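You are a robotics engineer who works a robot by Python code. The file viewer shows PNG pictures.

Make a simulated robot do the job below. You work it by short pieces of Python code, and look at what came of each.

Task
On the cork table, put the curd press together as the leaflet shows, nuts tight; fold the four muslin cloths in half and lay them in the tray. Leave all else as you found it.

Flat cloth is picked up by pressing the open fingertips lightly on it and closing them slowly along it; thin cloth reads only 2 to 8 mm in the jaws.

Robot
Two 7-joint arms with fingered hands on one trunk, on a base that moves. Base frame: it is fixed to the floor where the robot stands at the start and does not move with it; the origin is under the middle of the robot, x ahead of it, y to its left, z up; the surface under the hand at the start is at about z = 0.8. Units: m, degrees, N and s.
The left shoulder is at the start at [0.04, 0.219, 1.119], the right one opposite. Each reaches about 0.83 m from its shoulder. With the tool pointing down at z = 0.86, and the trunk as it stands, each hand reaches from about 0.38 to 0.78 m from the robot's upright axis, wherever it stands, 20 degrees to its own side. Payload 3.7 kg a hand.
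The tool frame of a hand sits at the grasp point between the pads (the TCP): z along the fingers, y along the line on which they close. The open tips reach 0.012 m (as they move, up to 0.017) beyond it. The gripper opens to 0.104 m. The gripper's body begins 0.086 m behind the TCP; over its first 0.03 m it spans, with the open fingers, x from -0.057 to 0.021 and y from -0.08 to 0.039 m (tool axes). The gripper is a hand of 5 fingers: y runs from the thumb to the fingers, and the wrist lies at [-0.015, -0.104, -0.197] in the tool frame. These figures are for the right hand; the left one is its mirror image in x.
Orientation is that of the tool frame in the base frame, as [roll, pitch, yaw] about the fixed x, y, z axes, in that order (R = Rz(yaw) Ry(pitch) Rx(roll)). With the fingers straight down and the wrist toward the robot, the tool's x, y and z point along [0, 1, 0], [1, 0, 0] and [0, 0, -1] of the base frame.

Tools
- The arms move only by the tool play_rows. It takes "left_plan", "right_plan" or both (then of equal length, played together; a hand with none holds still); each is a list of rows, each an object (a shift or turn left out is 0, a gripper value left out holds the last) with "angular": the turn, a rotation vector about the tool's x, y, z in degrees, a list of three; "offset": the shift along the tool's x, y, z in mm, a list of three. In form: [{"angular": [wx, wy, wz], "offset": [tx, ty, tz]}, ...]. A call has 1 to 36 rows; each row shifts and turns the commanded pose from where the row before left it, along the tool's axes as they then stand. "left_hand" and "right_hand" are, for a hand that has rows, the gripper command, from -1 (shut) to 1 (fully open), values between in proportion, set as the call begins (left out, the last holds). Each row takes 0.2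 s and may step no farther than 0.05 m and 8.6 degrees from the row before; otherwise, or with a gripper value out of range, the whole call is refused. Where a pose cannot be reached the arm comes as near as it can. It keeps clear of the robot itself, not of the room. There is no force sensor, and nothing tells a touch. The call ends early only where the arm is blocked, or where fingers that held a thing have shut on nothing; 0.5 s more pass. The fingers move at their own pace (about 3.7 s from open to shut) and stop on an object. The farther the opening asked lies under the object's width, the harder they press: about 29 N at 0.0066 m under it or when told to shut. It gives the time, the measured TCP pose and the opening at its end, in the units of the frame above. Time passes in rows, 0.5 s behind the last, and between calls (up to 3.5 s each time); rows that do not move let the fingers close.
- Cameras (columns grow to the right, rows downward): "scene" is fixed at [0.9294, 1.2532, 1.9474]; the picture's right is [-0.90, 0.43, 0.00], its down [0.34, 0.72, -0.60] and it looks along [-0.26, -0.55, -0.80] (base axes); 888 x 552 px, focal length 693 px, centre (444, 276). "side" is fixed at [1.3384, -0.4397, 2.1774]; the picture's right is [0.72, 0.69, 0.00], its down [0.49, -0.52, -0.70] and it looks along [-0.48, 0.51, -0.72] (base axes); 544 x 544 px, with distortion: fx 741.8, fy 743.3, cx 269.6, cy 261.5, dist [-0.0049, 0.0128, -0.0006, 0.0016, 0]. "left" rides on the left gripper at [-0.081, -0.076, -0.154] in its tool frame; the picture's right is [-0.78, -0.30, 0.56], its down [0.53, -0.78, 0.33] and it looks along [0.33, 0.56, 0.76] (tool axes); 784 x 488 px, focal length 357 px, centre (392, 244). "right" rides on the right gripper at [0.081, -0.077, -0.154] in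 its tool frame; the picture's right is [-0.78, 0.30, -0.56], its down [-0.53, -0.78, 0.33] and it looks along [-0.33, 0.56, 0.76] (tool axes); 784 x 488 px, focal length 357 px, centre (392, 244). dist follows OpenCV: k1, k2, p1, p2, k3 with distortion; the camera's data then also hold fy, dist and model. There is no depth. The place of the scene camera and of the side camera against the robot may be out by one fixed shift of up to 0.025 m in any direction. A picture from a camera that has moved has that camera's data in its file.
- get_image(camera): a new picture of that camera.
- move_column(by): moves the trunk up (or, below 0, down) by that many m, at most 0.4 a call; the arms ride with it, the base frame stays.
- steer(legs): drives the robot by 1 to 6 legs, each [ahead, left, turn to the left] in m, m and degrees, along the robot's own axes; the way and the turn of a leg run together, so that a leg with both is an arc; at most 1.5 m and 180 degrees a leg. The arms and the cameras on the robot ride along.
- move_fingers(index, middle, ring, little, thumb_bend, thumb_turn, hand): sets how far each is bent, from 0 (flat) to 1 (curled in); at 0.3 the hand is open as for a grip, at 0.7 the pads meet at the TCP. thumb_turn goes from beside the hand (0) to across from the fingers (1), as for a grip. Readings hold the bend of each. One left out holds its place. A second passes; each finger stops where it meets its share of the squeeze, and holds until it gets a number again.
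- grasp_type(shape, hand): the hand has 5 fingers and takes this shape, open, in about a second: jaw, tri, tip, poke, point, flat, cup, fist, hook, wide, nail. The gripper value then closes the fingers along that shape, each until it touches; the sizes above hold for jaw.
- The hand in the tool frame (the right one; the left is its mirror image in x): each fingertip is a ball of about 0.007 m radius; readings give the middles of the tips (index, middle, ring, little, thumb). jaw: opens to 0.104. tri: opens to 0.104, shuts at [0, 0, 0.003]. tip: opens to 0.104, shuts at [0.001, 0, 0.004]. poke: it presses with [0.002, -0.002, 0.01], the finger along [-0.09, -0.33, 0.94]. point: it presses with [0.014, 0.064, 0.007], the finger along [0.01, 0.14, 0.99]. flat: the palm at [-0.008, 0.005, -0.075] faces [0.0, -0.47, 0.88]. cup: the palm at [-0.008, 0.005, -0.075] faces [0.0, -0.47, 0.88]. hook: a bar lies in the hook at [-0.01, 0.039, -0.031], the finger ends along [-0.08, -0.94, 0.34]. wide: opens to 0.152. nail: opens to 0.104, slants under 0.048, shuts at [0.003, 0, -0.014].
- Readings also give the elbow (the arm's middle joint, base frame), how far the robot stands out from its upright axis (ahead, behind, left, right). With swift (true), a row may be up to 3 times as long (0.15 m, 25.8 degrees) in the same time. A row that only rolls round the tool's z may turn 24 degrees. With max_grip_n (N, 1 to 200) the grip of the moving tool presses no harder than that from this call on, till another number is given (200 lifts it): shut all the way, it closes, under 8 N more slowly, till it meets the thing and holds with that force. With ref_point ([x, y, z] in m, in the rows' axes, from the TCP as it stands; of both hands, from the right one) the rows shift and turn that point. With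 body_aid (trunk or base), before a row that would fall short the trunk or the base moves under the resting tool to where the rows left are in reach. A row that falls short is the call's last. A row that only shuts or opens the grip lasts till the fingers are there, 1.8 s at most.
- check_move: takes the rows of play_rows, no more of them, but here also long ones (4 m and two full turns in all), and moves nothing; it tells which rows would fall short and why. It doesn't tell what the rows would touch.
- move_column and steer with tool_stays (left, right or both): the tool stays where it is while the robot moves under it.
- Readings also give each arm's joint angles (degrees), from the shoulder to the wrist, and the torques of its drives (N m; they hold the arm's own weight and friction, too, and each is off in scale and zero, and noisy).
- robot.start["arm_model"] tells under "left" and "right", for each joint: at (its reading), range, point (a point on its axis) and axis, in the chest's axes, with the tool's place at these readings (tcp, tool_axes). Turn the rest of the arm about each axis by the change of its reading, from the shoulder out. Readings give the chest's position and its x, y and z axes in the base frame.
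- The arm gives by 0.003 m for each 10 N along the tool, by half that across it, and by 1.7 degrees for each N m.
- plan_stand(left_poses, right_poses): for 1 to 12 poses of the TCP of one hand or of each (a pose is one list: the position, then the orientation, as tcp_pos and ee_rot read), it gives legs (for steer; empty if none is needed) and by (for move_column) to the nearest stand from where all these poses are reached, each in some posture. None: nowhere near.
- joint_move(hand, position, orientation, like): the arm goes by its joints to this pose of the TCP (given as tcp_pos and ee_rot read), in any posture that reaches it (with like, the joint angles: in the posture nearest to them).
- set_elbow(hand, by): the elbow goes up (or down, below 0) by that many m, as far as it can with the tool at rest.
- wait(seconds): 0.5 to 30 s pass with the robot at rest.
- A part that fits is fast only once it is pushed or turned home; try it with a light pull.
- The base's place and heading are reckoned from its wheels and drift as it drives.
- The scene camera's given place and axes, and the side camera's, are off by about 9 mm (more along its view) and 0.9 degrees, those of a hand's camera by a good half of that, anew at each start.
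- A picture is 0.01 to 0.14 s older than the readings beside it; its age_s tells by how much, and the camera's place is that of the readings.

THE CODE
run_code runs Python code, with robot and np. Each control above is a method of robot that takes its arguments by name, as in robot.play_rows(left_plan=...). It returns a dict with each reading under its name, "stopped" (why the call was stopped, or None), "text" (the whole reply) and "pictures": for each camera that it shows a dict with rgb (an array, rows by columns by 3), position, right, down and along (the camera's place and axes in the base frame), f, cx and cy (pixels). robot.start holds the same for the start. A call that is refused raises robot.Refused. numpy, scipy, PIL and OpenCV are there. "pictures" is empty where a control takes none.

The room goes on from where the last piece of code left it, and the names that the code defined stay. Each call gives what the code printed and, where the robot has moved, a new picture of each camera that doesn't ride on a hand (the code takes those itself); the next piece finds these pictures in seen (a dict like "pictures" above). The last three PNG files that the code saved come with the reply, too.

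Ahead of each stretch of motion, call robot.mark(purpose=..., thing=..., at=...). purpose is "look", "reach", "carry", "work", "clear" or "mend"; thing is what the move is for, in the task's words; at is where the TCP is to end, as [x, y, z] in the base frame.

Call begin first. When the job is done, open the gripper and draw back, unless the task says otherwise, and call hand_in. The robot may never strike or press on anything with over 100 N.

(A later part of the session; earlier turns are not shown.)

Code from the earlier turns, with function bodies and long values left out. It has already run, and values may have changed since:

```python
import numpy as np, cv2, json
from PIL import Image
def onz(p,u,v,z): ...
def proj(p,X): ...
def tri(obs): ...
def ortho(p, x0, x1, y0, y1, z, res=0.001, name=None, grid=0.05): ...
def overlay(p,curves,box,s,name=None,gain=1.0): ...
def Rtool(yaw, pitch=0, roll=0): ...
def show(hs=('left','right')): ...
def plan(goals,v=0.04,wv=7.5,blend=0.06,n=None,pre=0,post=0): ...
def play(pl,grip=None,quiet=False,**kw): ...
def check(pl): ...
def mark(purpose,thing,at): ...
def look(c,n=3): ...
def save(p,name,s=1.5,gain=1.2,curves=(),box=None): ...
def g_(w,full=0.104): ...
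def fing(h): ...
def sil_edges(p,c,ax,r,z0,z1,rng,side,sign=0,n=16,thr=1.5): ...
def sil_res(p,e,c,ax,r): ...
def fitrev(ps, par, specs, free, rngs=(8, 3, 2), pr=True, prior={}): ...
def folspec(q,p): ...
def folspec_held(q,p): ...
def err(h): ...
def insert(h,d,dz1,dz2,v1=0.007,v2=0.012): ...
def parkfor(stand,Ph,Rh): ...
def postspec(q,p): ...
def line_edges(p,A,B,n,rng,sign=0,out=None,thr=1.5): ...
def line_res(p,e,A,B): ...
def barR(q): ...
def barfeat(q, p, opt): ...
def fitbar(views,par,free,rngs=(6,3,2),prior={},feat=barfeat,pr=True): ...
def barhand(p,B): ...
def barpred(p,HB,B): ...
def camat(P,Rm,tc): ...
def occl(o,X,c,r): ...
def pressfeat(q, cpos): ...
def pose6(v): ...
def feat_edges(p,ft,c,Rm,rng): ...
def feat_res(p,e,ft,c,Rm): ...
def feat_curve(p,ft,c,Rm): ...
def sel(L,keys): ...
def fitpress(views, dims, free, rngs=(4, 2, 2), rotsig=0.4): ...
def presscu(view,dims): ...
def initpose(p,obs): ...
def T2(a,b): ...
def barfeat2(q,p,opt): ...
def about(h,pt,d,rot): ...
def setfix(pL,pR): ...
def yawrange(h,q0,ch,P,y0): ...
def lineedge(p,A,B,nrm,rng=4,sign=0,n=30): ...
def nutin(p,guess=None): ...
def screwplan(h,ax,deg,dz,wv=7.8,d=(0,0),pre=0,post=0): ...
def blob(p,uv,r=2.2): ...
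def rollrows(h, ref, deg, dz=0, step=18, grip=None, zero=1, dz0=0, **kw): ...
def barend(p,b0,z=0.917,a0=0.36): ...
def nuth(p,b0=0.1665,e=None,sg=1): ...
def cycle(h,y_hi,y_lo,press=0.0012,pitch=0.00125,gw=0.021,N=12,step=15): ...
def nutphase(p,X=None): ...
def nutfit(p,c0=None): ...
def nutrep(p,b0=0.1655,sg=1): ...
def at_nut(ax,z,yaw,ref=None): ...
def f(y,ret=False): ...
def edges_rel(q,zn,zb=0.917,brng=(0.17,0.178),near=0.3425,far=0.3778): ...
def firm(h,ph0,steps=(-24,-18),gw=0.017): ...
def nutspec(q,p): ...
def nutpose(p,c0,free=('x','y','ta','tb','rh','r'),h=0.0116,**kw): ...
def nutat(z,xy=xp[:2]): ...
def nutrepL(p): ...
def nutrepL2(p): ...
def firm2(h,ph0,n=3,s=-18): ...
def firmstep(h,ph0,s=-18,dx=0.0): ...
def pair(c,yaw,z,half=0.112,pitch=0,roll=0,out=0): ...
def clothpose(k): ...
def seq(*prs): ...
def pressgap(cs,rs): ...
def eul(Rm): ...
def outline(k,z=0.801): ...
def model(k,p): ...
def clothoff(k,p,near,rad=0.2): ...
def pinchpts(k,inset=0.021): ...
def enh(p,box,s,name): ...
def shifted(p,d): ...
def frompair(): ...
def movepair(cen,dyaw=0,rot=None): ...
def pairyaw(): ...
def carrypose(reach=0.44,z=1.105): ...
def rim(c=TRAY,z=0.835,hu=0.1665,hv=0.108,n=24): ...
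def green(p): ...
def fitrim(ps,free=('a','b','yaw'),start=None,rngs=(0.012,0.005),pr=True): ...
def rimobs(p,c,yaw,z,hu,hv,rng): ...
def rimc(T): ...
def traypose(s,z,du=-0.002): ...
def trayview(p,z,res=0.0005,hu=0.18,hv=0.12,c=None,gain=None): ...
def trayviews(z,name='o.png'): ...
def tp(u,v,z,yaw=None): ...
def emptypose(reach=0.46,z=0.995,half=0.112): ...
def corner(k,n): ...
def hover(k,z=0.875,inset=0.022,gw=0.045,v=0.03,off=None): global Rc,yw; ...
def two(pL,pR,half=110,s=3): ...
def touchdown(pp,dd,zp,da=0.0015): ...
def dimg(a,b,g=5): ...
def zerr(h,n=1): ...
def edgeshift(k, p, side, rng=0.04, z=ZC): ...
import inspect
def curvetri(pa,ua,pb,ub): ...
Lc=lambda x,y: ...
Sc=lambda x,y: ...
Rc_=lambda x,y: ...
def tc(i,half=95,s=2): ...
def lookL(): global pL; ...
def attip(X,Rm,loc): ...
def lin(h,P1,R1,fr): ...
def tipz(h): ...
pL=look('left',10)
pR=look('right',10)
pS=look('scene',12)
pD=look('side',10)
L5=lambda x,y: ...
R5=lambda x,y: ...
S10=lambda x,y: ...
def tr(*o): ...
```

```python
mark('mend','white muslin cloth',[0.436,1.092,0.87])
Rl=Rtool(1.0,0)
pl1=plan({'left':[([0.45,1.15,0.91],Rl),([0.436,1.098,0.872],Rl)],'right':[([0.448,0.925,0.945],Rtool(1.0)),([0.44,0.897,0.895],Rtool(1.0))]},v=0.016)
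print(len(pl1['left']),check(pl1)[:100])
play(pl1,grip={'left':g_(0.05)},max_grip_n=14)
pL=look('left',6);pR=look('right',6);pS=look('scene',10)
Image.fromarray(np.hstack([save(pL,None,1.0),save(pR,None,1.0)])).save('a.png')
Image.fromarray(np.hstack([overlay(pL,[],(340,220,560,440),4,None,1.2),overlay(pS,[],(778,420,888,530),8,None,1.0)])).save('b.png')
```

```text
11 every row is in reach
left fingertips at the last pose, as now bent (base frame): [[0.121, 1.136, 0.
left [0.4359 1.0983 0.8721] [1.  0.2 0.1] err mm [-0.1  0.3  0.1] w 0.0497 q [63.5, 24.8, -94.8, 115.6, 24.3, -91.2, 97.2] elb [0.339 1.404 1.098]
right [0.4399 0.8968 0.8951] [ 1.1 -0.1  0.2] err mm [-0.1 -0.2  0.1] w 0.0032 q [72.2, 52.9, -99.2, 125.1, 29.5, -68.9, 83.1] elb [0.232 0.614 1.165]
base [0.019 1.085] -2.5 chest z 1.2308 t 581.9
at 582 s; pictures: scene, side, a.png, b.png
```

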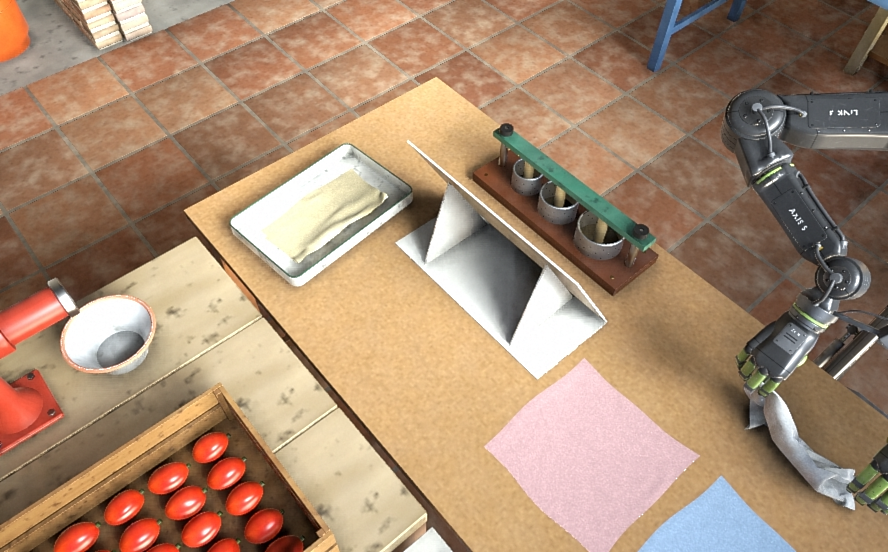

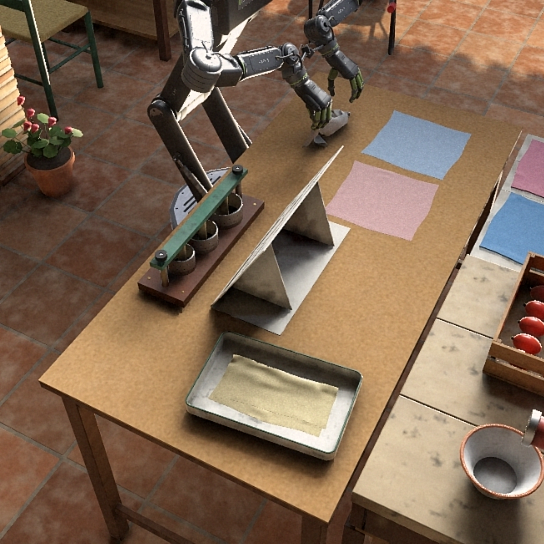

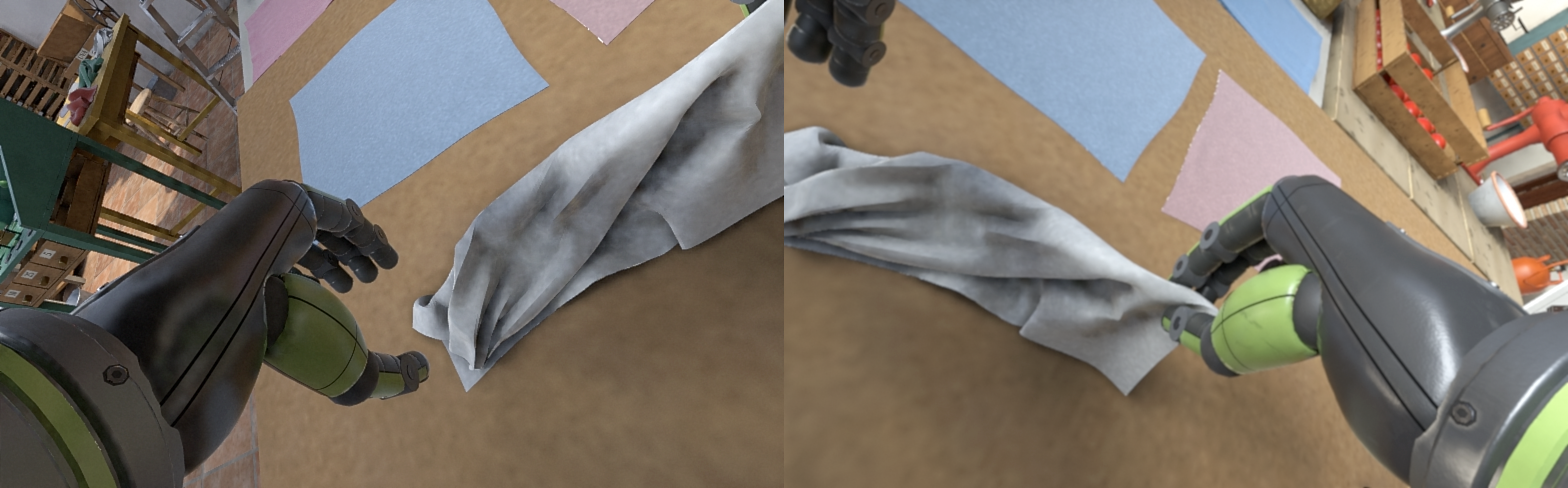

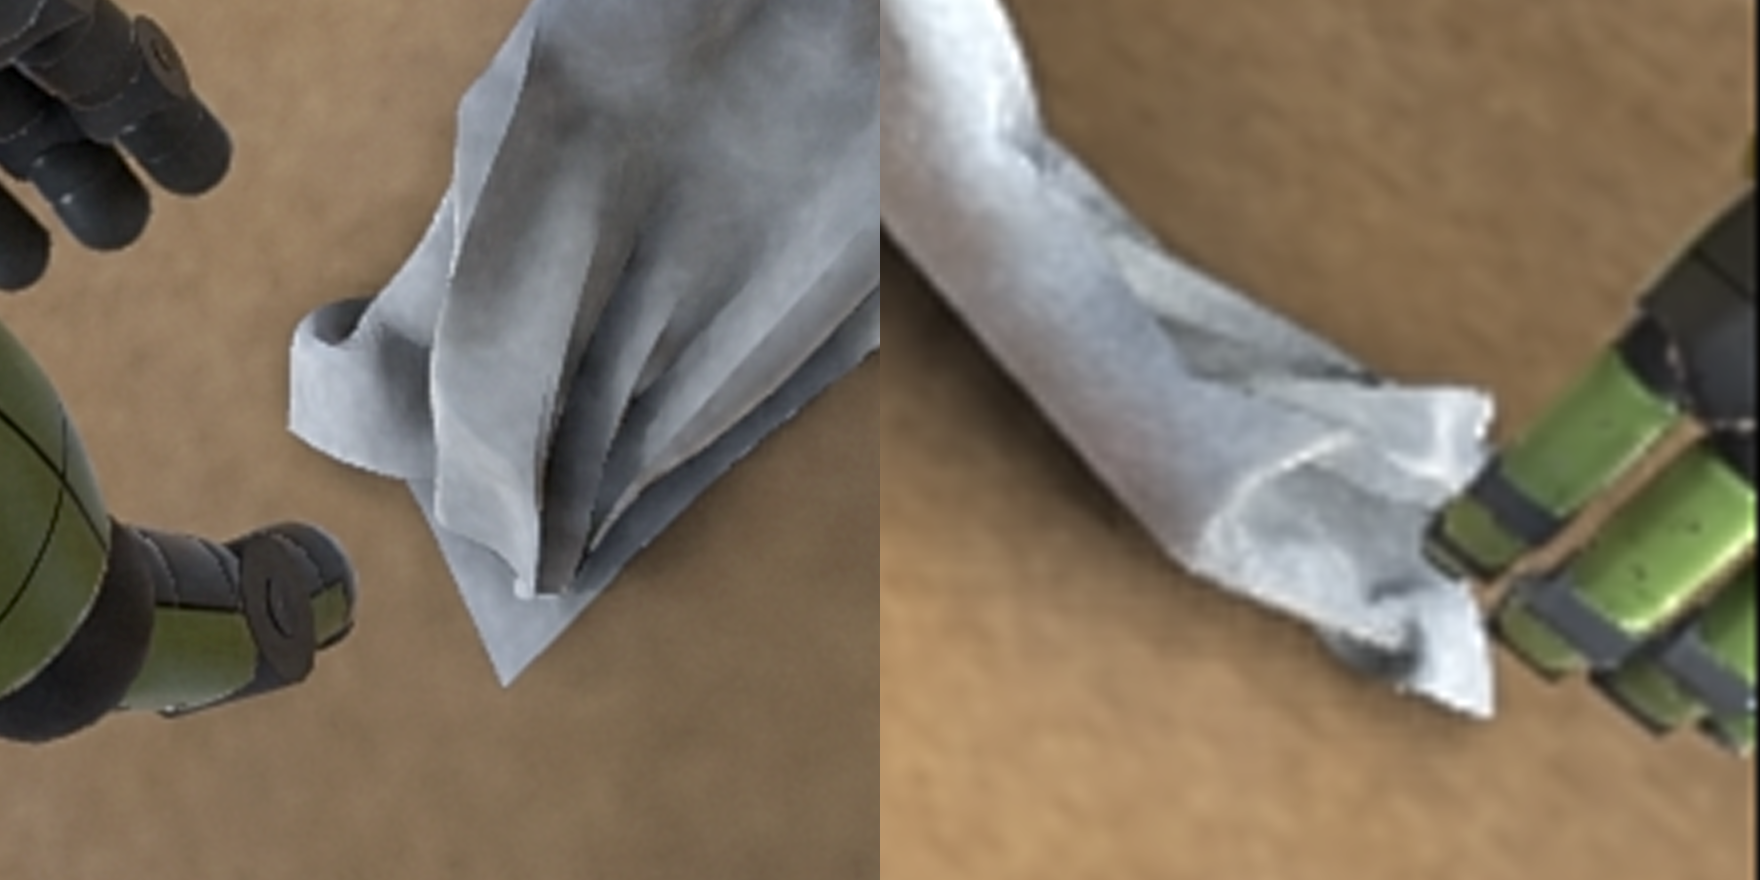

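```python
show()
pL=look('left',6);pR=look('right',6);pS=look('scene',10);pD=look('side',8)
Image.fromarray(np.hstack([ortho(pL,0.32,0.54,0.86,1.16,0.81,0.0005),ortho(pR,0.32,0.54,0.86,1.16,0.81,0.0005),ortho(pS,0.32,0.54,0.86,1.16,0.81,0.0005)])).save('a.png')
Image.fromarray(np.hstack([overlay(pS,[],(720,360,888,530),5,None,1.0),overlay(pD,[],(290,75,375,160),10,None,1.3)])).save('b.png')
```

```text
left [0.4359 1.0983 0.8721] [1.  0.2 0.1] err mm [-0.1  0.3  0.1] w 0.0497 q [63.5, 24.8, -94.8, 115.6, 24.3, -91.2, 97.2] elb [0.339 1.404 1.098]
right [0.4399 0.8968 0.8951] [ 1.1 -0.1  0.2] err mm [-0.1 -0.2  0.1] w 0.0032 q [72.2, 52.9, -99.2, 125.1, 29.5, -68.9, 83.1] elb [0.232 0.614 1.165]
base [0.019 1.085] -2.5 chest z 1.2308 t 581.9
at 582 s; pictures: a.png, b.png
```

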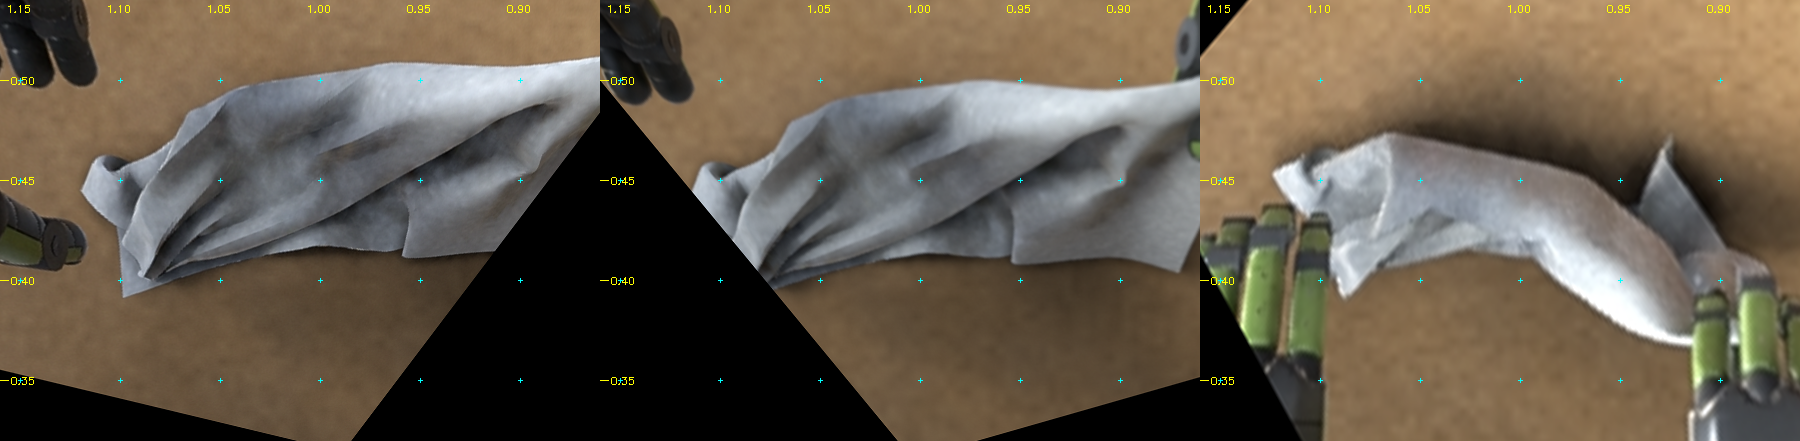

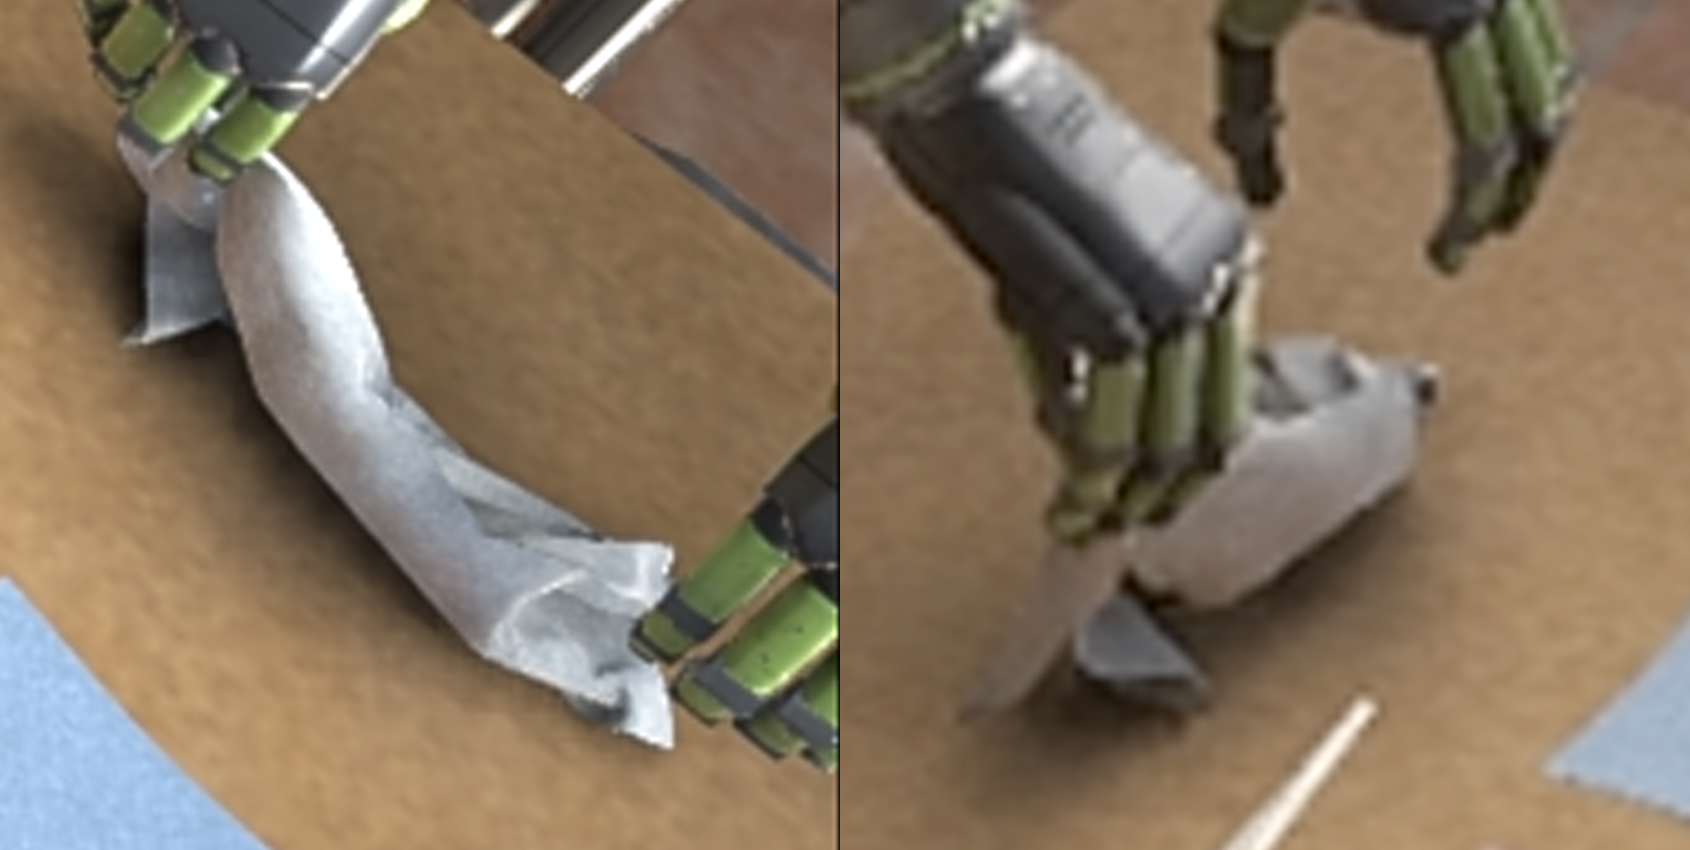

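```python
pS=look('scene',24);pL=look('left',10)
def zoom(p,box,s,gain=1.0,step=10,curves=()):
    t=overlay(p,curves,box,s,None,gain); x0,y0,x1,y1=box
    for k in range(int(x0)//step*step+step,int(x1),step):
        cv2.line(t,(int((k-x0)*s),0),(int((k-x0)*s),8),(255,255,0),1);cv2.putText(t,str(k),(int((k-x0)*s)-14,22),0,0.45,(255,255,0),1)
    for k in range(int(y0)//step*step+step,int(y1),step):
        cv2.line(t,(0,int((k-y0)*s)),(8,int((k-y0)*s)),(255,255,0),1);cv2.putText(t,str(k),(10,int((k-y0)*s)+4),0,0.45,(255,255,0),1)
    return t
Image.fromarray(np.hstack([zoom(pL,(400,170,620,400),4,1.0,20),zoom(pS,(790,445,866.7,521.67),12,0.6)[:920]])).save('a.png')
```

```text
at 582 s; pictures: a.png
```

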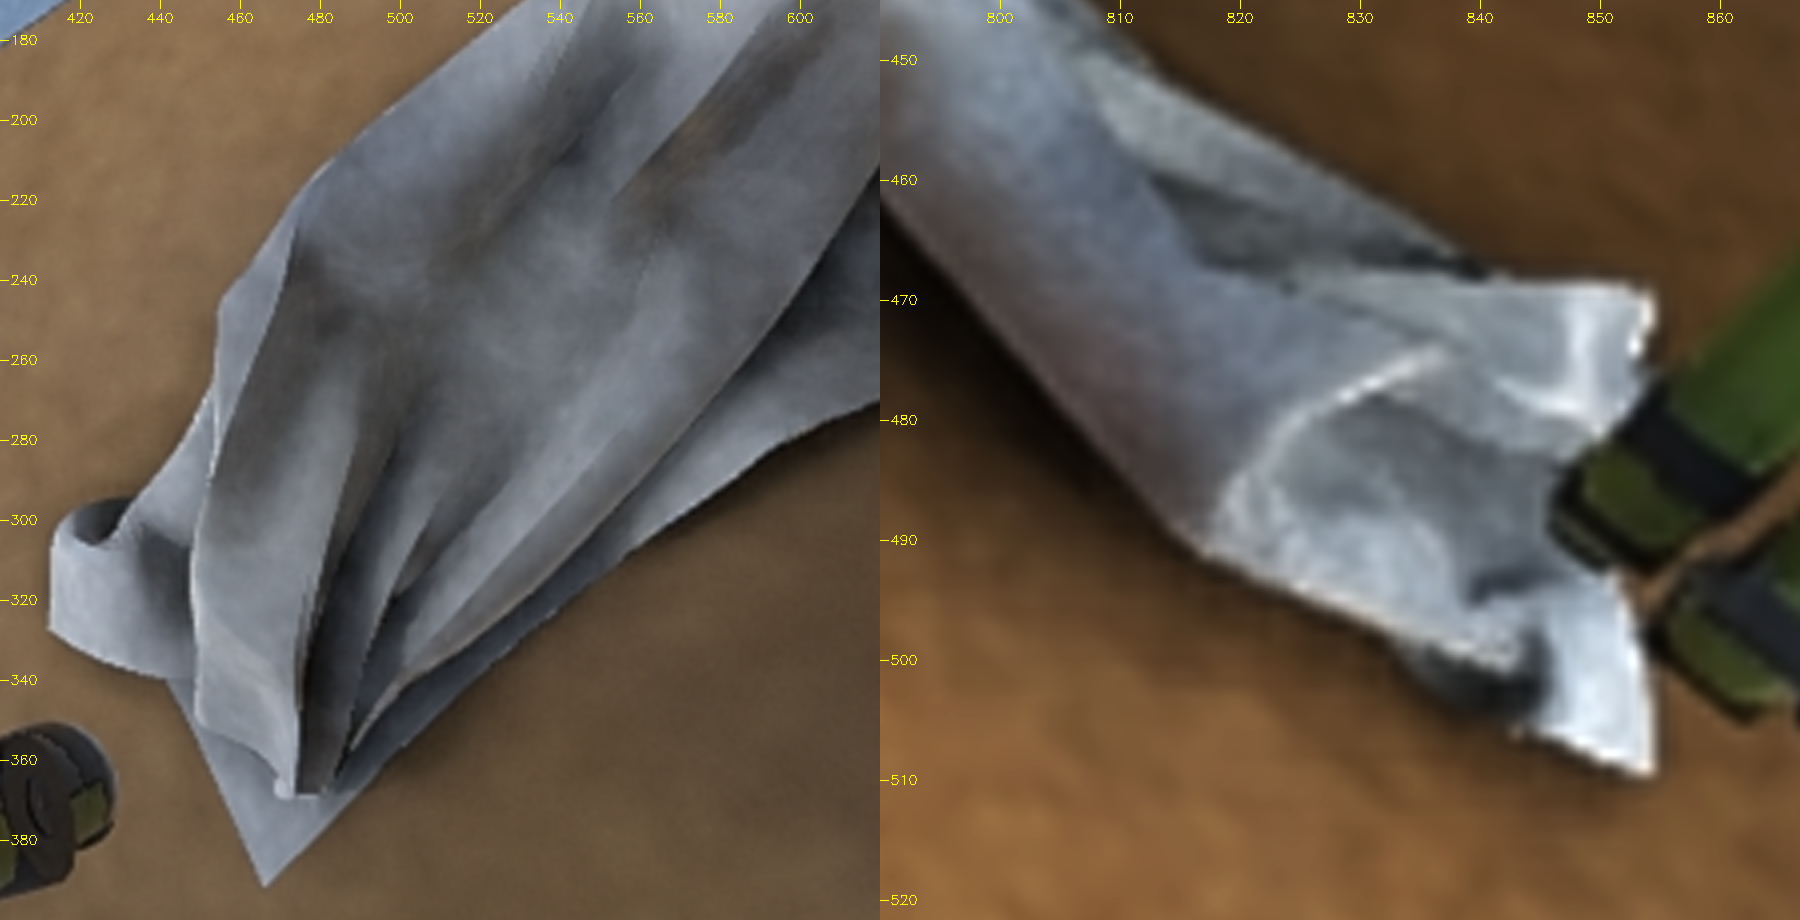

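```python
def curvetri2(pa,ua,pb,ub,z0=0.795,z1=0.9):
    ub=np.array(ub,float); t=np.r_[0,np.cumsum(np.linalg.norm(np.diff(ub,axis=0),axis=1))]; s=np.linspace(0,t[-1],600); cb=np.c_[np.interp(s,t,ub[:,0]),np.interp(s,t,ub[:,1])]
    for u,v in ua:
        zs=np.arange(z0,z1,0.0004); X=np.array([onz(pa,u,v,z) for z in zs]); q=proj(pb,X); d=np.linalg.norm(q[:,None]-cb[None],axis=2).min(1)
        ii=[i for i in range(1,len(d)-1) if d[i]<=d[i-1] and d[i]<d[i+1] and d[i]<2.5]
        print((u,v),[(X[i].round(3).tolist(),q[i].round(0).tolist(),round(float(d[i]),1)) for i in ii])
curvetri2(pL,[(473,366),(449,348),(448,325),(449,305),(453,285),(454,265),(455,246),(445,282),(430,300)],pS,[(854,470),(853,476),(849,481),(843,478),(837,474),(831,477),(825,480),(820,485),(817,490),(830,496),(843,501)])
print(tr((pL,(412,327)),(pS,(854.5,509.5))))
# crest of the band
curvetri2(pL,[(476,220),(490,200),(520,178),(560,147),(620,105),(700,60)],pS,[(817,490),(800,468),(785,445),(772,425),(768,405)],0.8,0.93)
```

```text
(473, 366) [([0.407, 1.093, 0.795], [848.0, 480.0], 0.1), ([0.401, 1.085, 0.82], [852.0, 469.0], 2.0)]
(449, 348) [([0.415, 1.092, 0.827], [854.0, 476.0], 1.0)]
(448, 325) [([0.428, 1.088, 0.825], [847.0, 480.0], 0.1)]
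(449, 305) [([0.452, 1.092, 0.796], [833.0, 497.0], 0.0), ([0.437, 1.079, 0.833], [842.0, 477.0], 0.1)]
(453, 285) [([0.461, 1.081, 0.803], [826.0, 494.0], 0.1), ([0.444, 1.07, 0.84], [836.0, 474.0], 0.0)]
(454, 265) [([0.47, 1.072, 0.811], [821.0, 492.0], 0.0), ([0.458, 1.065, 0.835], [828.0, 479.0], 0.1)]
(455, 246) [([0.478, 1.063, 0.82], [816.0, 489.0], 1.6), ([0.476, 1.063, 0.823], [817.0, 487.0], 1.6), ([0.474, 1.062, 0.827], [818.0, 485.0], 1.6)]
(445, 282) [([0.463, 1.084, 0.809], [829.0, 495.0], 0.1), ([0.446, 1.072, 0.845], [838.0, 475.0], 0.1)]
(430, 300) [([0.457, 1.1, 0.809], [839.0, 500.0], 0.1), ([0.441, 1.086, 0.843], [847.0, 480.0], 0.1)]
(array([0.4481, 1.1245, 0.802 ]), [0.0008, 0.0008])
(476, 220) [([0.479, 1.04, 0.832], [806.0, 476.0], 0.1)]
(490, 200) [([0.481, 1.026, 0.841], [800.0, 468.0], 0.1)]
(520, 178) [([0.477, 1.005, 0.849], [792.0, 456.0], 0.1)]
(560, 147) [([0.474, 0.98, 0.858], [783.0, 441.0], 0.1)]
(620, 105) [([0.468, 0.952, 0.868], [772.0, 424.0], 0.1)]
(700, 60) [([0.455, 0.928, 0.884], [768.0, 405.0], 0.0)]
at 582 s; pictures: none, as the robot has not moved
```

```python
Rl=Rtool(1.0,0,-45)
pl1=plan({'left':[([0.46,1.15,0.885],Rl)],'right':[([0.448,0.935,0.97],Rtool(1.0)),([0.46,1.01,1.09],Rtool(1.0))]},v=0.018,wv=5)
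print(len(pl1['left']),check(pl1)[:1500])
```

```text
15 every row is in reach
left fingertips at the last pose, as now bent (base frame): [[0.155, 1.2, 0.886], [0.151, 1.211, 0.874], [0.148, 1.226, 0.865], [0.145, 1.244, 0.863], [0.091, 1.186, 0.883]]
right fingertips at the last pose, as now bent (base frame): [[0.165, 1.071, 1.086], [0.17, 1.053, 1.087], [0.169, 1.037, 1.089], [0.177, 1.023, 1.102], [0.154, 1.061, 1.088]]
at 582 s; pictures: scene, side
```

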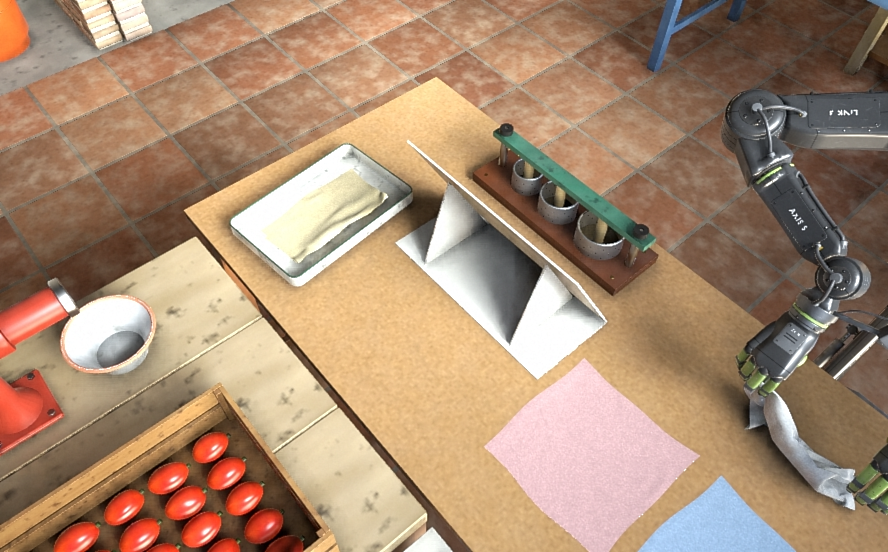

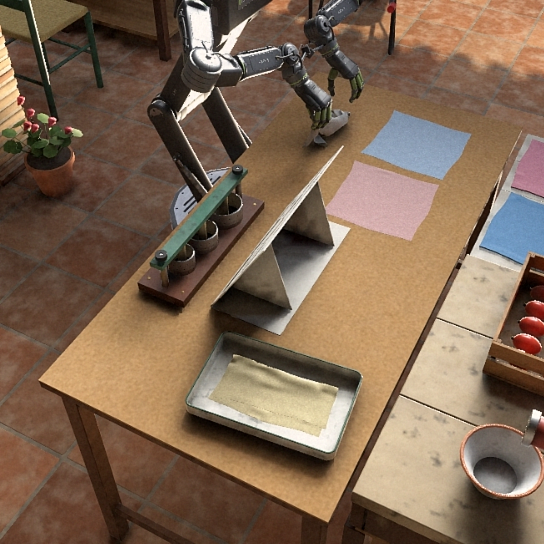

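```python
mark('mend','white muslin cloth',[0.46,1.0,1.09])
pl1=plan({'left':[([0.46,1.135,0.885],Rl)],'right':[([0.448,0.935,0.97],Rtool(1.0)),([0.46,1.0,1.09],Rtool(1.0))]},v=0.016,wv=5,post=3)
play(pl1,max_grip_n=14)
robot.get_image(camera='left')
pL=look('left',6);pR=look('right',4);pS=look('scene',10);pD=look('side',8)
Image.fromarray(np.hstack([save(pL,None,1.0),save(pR,None,1.0)])).save('a.png')
Image.fromarray(np.hstack([zoom(pS,(738,350,888,520),5),zoom(pD,(290,45,375,130),10,1.3)])).save('b.png')
```

```text
left [0.4604 1.1352 0.8855] [  1.2  -0.  -45. ] err mm [0.4 0.2 0.5] w 0.0497 q [46.6, 53.7, -82.6, 116.5, 10.7, -31.9, 113.4] elb [0.23  1.539 1.094]
right [0.4598 1.0004 1.09  ] [ 0.9 -0.   0.1] err mm [-0.2  0.4  0. ] w 0.0032 q [95.6, 33.4, -84.4, 121.8, 61.6, -91.0, 83.4] elb [0.314 0.694 1.261]
base [0.019 1.085] -2.5 chest z 1.2312 t 586.4
at 588 s; pictures: scene, side, a.png, b.png
```

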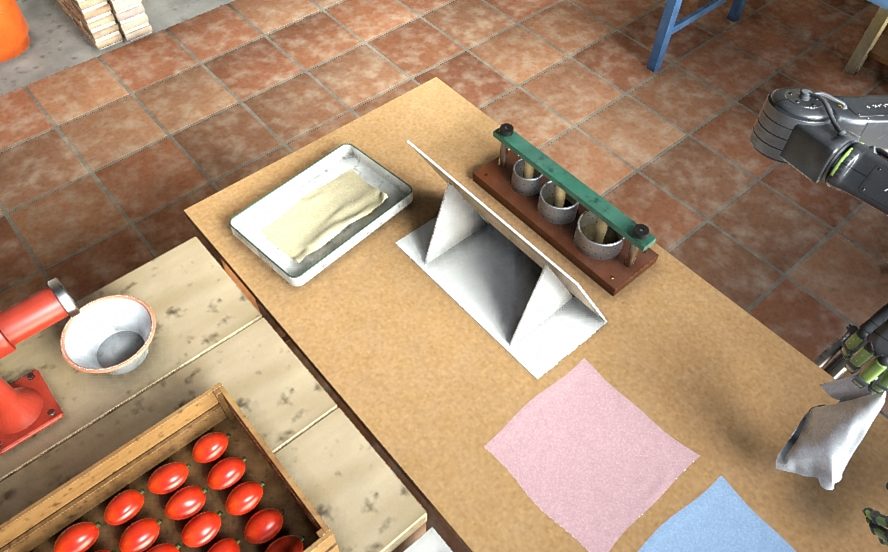

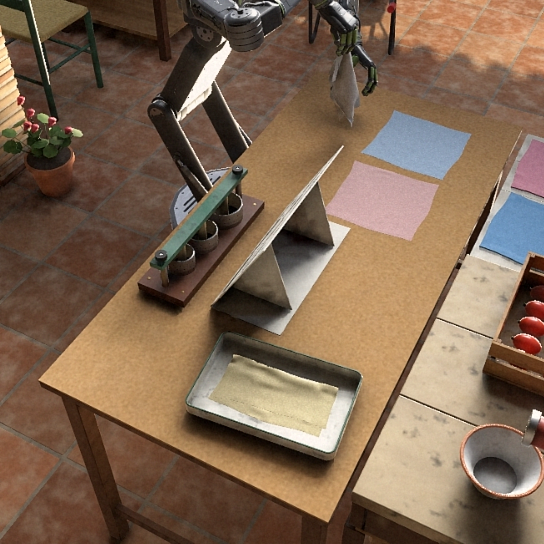

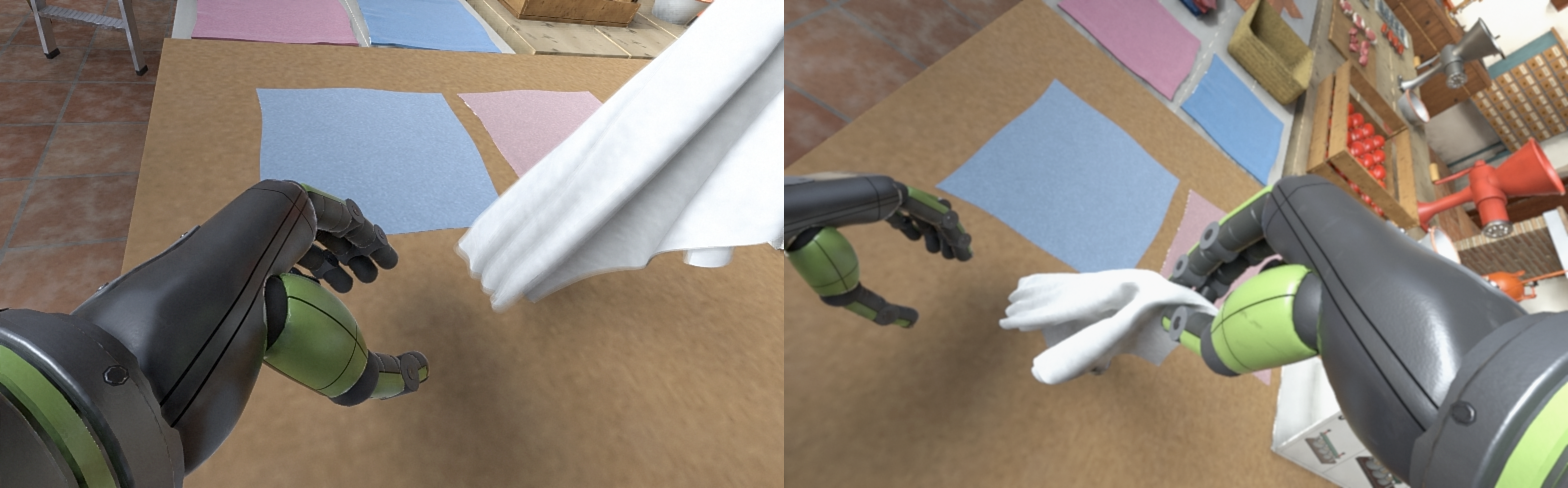

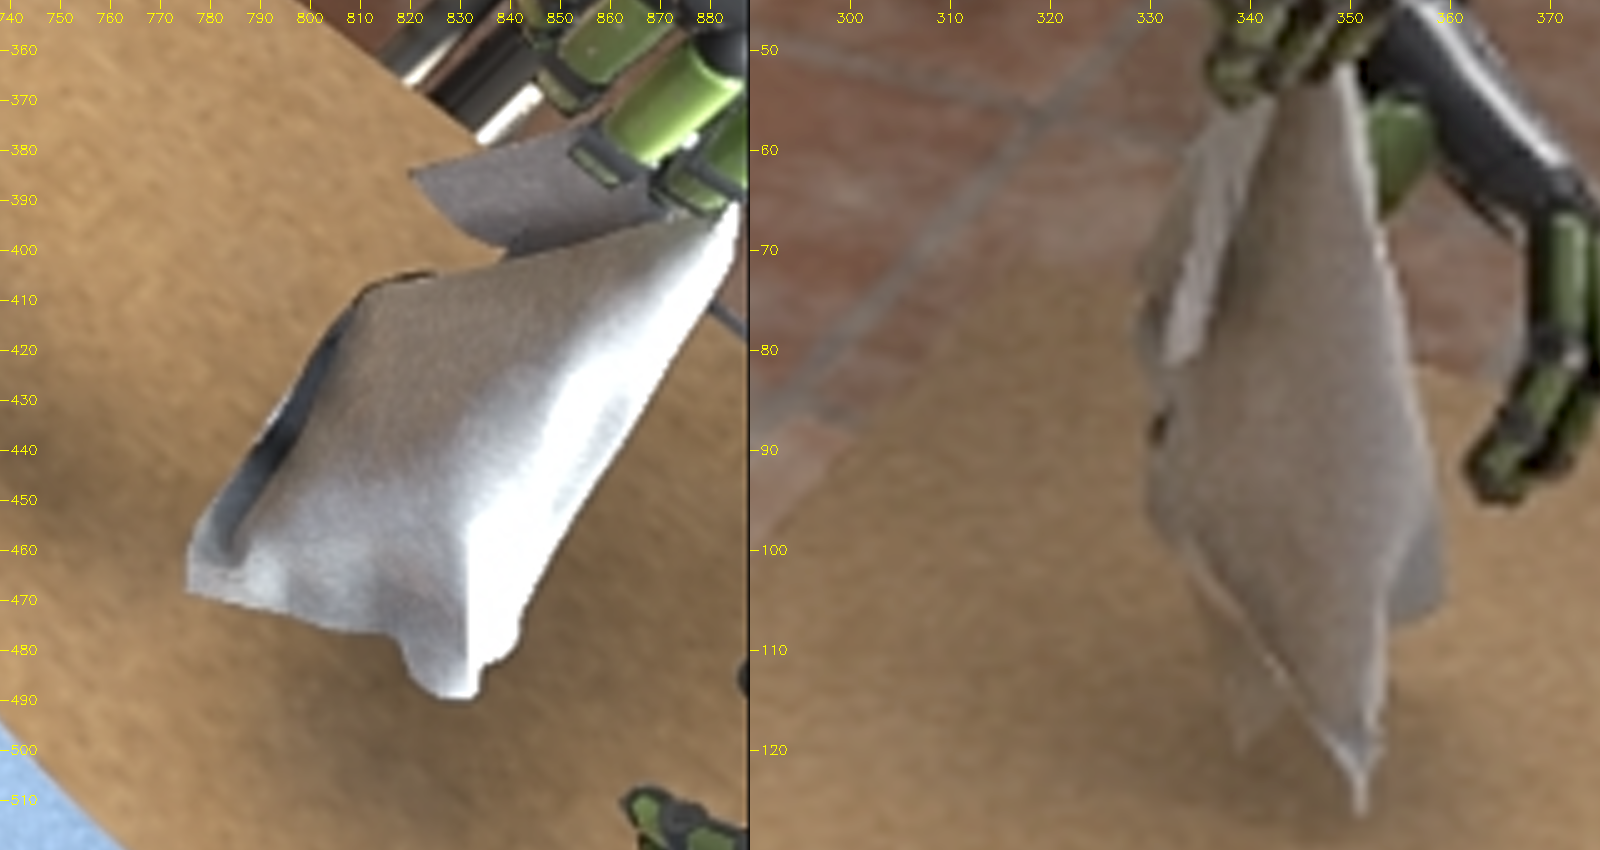

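```python
pL=look('left',6);pR=look('right',6);pS=look('scene',12);pD=look('side',8)
Image.fromarray(np.hstack([zoom(pL,(430,100,784,340),3,0.6,20),zoom(pR,(200,250,440,400),3,0.6,20)[:720] if False else cv2.resize(zoom(pR,(200,220,420,400),4,0.6,20),(880,720))])).save('a.png')
Image.fromarray(np.hstack([zoom(pS,(760,370,888,510),6,0.5),zoom(pD,(305,45,375,129),10,1.3)])).save('b.png')
print(pL['position'],pR['position'])
```

```text
[0.37720463 1.18630992 1.06004244] [0.37643725 1.08332054 1.2471424 ]
at 588 s; pictures: a.png, b.png
```

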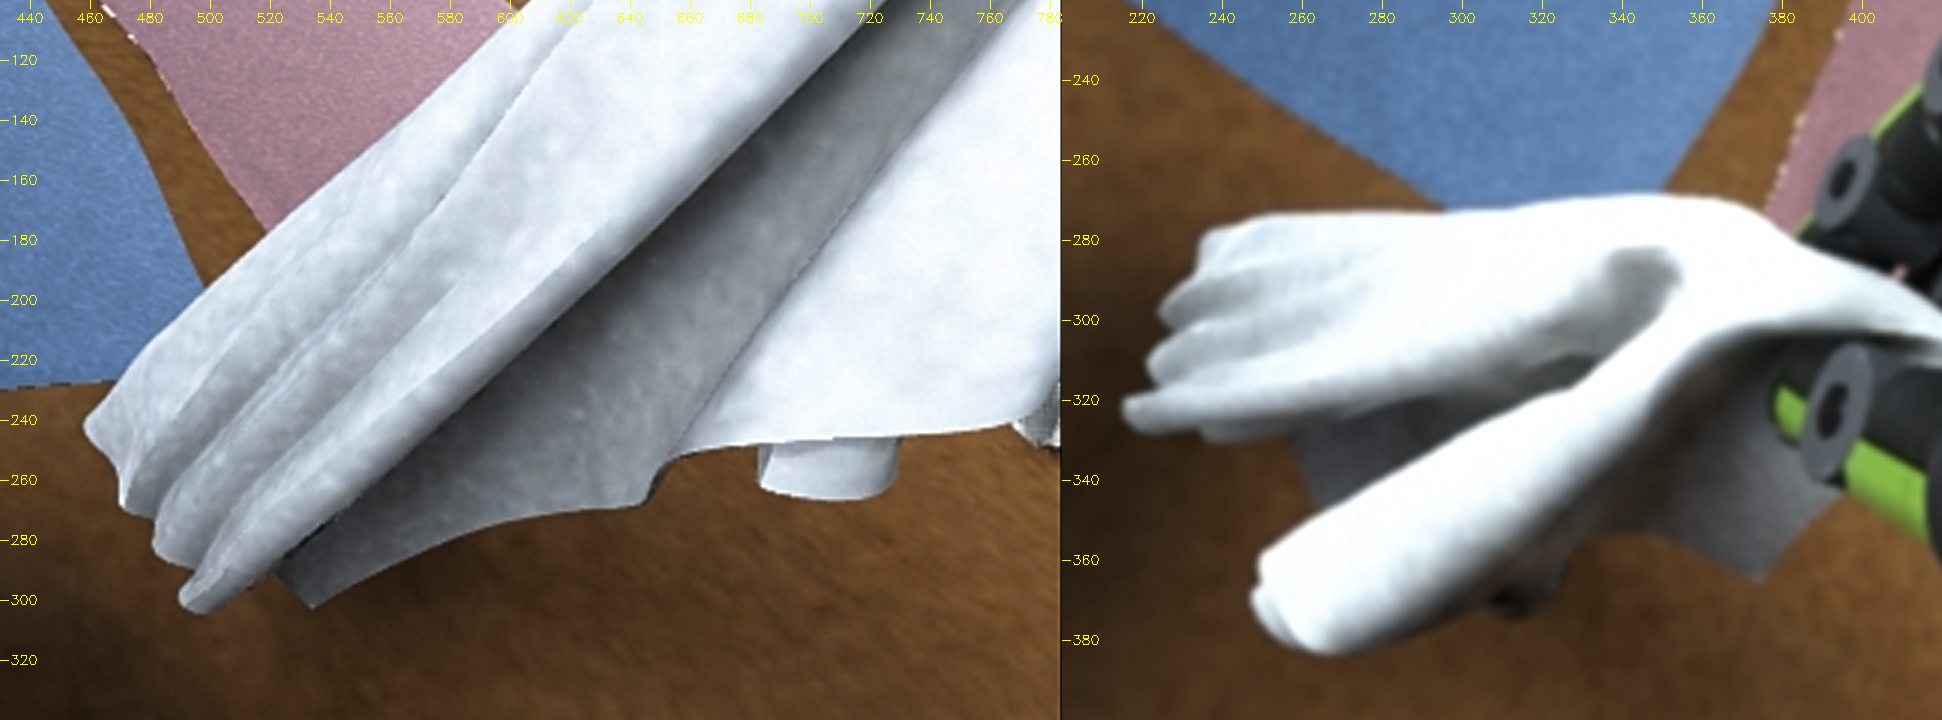

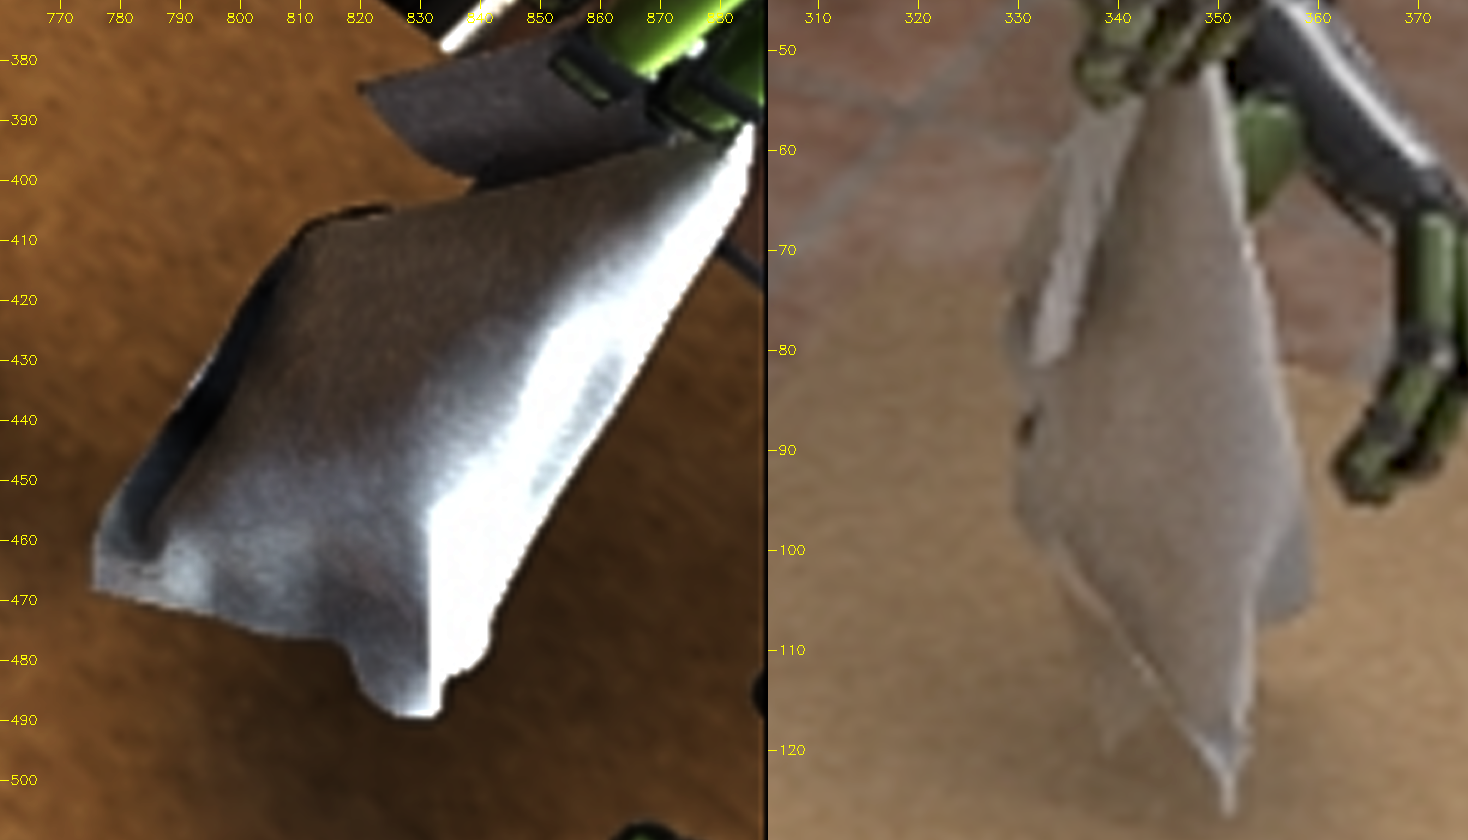

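```python
for nm,o in dict(C1=[(pL,(458,242)),(pR,(234,280))],C1s=[(pL,(458,242)),(pS,(832,489))],C2=[(pL,(470,268)),(pR,(224,298))],C3=[(pL,(482,283)),(pR,(221,312))],C4=[(pL,(491,300)),(pR,(215,322))],
   Nd=[(pL,(535,302)),(pD,(339,120))],Nd2=[(pL,(535,302)),(pD,(351,126))],Fs=[(pS,(776,468)),(pD,(351,126))],NF=[(pL,(648,264)),(pR,(258,380))],NR=[(pS,(820,385)),(pR,(374,365))]).items(): print(nm,tr(*o))
print('far hem from scene vs side'); curvetri2(pS,[(776,468),(797,473),(817,477),(822,486),(832,489)],pD,[(351,126),(353,115),(354,107),(359,105),(359,98)],0.8,0.95)
print('near hem'); curvetri2(pL,[(535,302),(522,290),(505,302)],pR,[(215,322),(220,328),(235,328),(258,328),(262,345)],0.8,0.95)
```

```text
C1 (array([0.5014, 1.0724, 0.8784]), [0.0016, 0.0016])
C1s (array([0.5001, 1.0745, 0.8822]), [0.0008, 0.0008])
C2 (array([0.4823, 1.0704, 0.8745]), [0.0014, 0.0014])
C3 (array([0.4704, 1.0656, 0.8722]), [0.0019, 0.0019])
C4 (array([0.4592, 1.0647, 0.871 ]), [0.0009, 0.0009])
Nd (array([0.4636, 1.0127, 0.8428]), [0.0006, 0.0006])
Nd2 (array([0.4863, 1.009 , 0.8302]), [0.0182, 0.0182])
Fs (array([0.5101, 0.9999, 0.8425]), [0.0013, 0.0013])
NF (array([0.4263, 1.0183, 0.939 ]), [0.0069, 0.0069])
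NR (array([0.453 , 0.9608, 1.0063]), [0.0019, 0.0019])
far hem from scene vs side
(776, 468) [([0.511, 1.0, 0.842], [352.0, 127.0], 0.9)]
(797, 473) [([0.502, 1.026, 0.856], [353.0, 117.0], 0.0)]
(817, 477) [([0.495, 1.049, 0.874], [354.0, 108.0], 0.0), ([0.502, 1.048, 0.885], [356.0, 106.0], 0.0), ([0.511, 1.047, 0.897], [359.0, 104.0], 0.0)]
(822, 486) [([0.489, 1.064, 0.855], [354.0, 111.0], 0.0), ([0.507, 1.061, 0.881], [359.0, 105.0], 0.4)]
(832, 489) [([0.484, 1.076, 0.86], [354.0, 107.0], 0.2), ([0.5, 1.074, 0.883], [359.0, 102.0], 0.0)]
near hem
(535, 302) [([0.466, 1.008, 0.837], [262.0, 345.0], 0.1)]
(522, 290) [([0.475, 1.019, 0.844], [259.0, 332.0], 0.0), ([0.456, 1.052, 0.886], [229.0, 328.0], 0.0), ([0.45, 1.061, 0.898], [219.0, 326.0], 0.0)]
(505, 302) [([0.483, 1.013, 0.808], [259.0, 333.0], 0.0), ([0.459, 1.053, 0.866], [225.0, 328.0], 0.0), ([0.455, 1.059, 0.875], [219.0, 327.0], 0.1)]
at 588 s; pictures: none, as the robot has not moved
```

```python
Rl=Rtool(8.0,0,-58); G=np.array([0.480,1.057,0.898])
mark('reach','white muslin cloth',G)
pl1=plan({'left':[(G-Rl[:,2]*0.045,Rl),(G,Rl)]},v=0.011,wv=4,blend=0.02)
print(len(pl1['left']),check(pl1)[:60])
play(pl1,grip={'left':g_(0.076)},max_grip_n=14); fing('left')
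pL=look('left',3);pR=look('right',3);pS=look('scene',4)
Image.fromarray(np.hstack([zoom(pL,(300,140,620,440),2.5,0.7,20),cv2.resize(zoom(pR,(160,220,400,400),4,0.7,20),(1000,750))])).save('a.png')
```

```text
11 every row is in reach
left fingertips at the last pose, as n
left [0.4807 1.0563 0.8985] [  8.1  -0.  -58.1] err mm [ 0.7 -0.7  0.5] w 0.0788 q [35.4, 39.4, -71.8, 110.8, -4.3, -34.6, 126.5] elb [0.232 1.481 1.025]
base [0.019 1.085] -2.5 chest z 1.2307 t 590.7
0.0788 [0.41, 0.41, 0.41, 0.41, 0.39, 0.99] [[-0.0059, 0.0447, 0.0032], [0.0103, 0.0445, 0.0037], [0.0284, 0.0462, -0.0002], [0.0428, 0.0471, -0.0142], [-0.0005, -0.0478, 0.0026]]
at 591 s; pictures: scene, side, a.png
```

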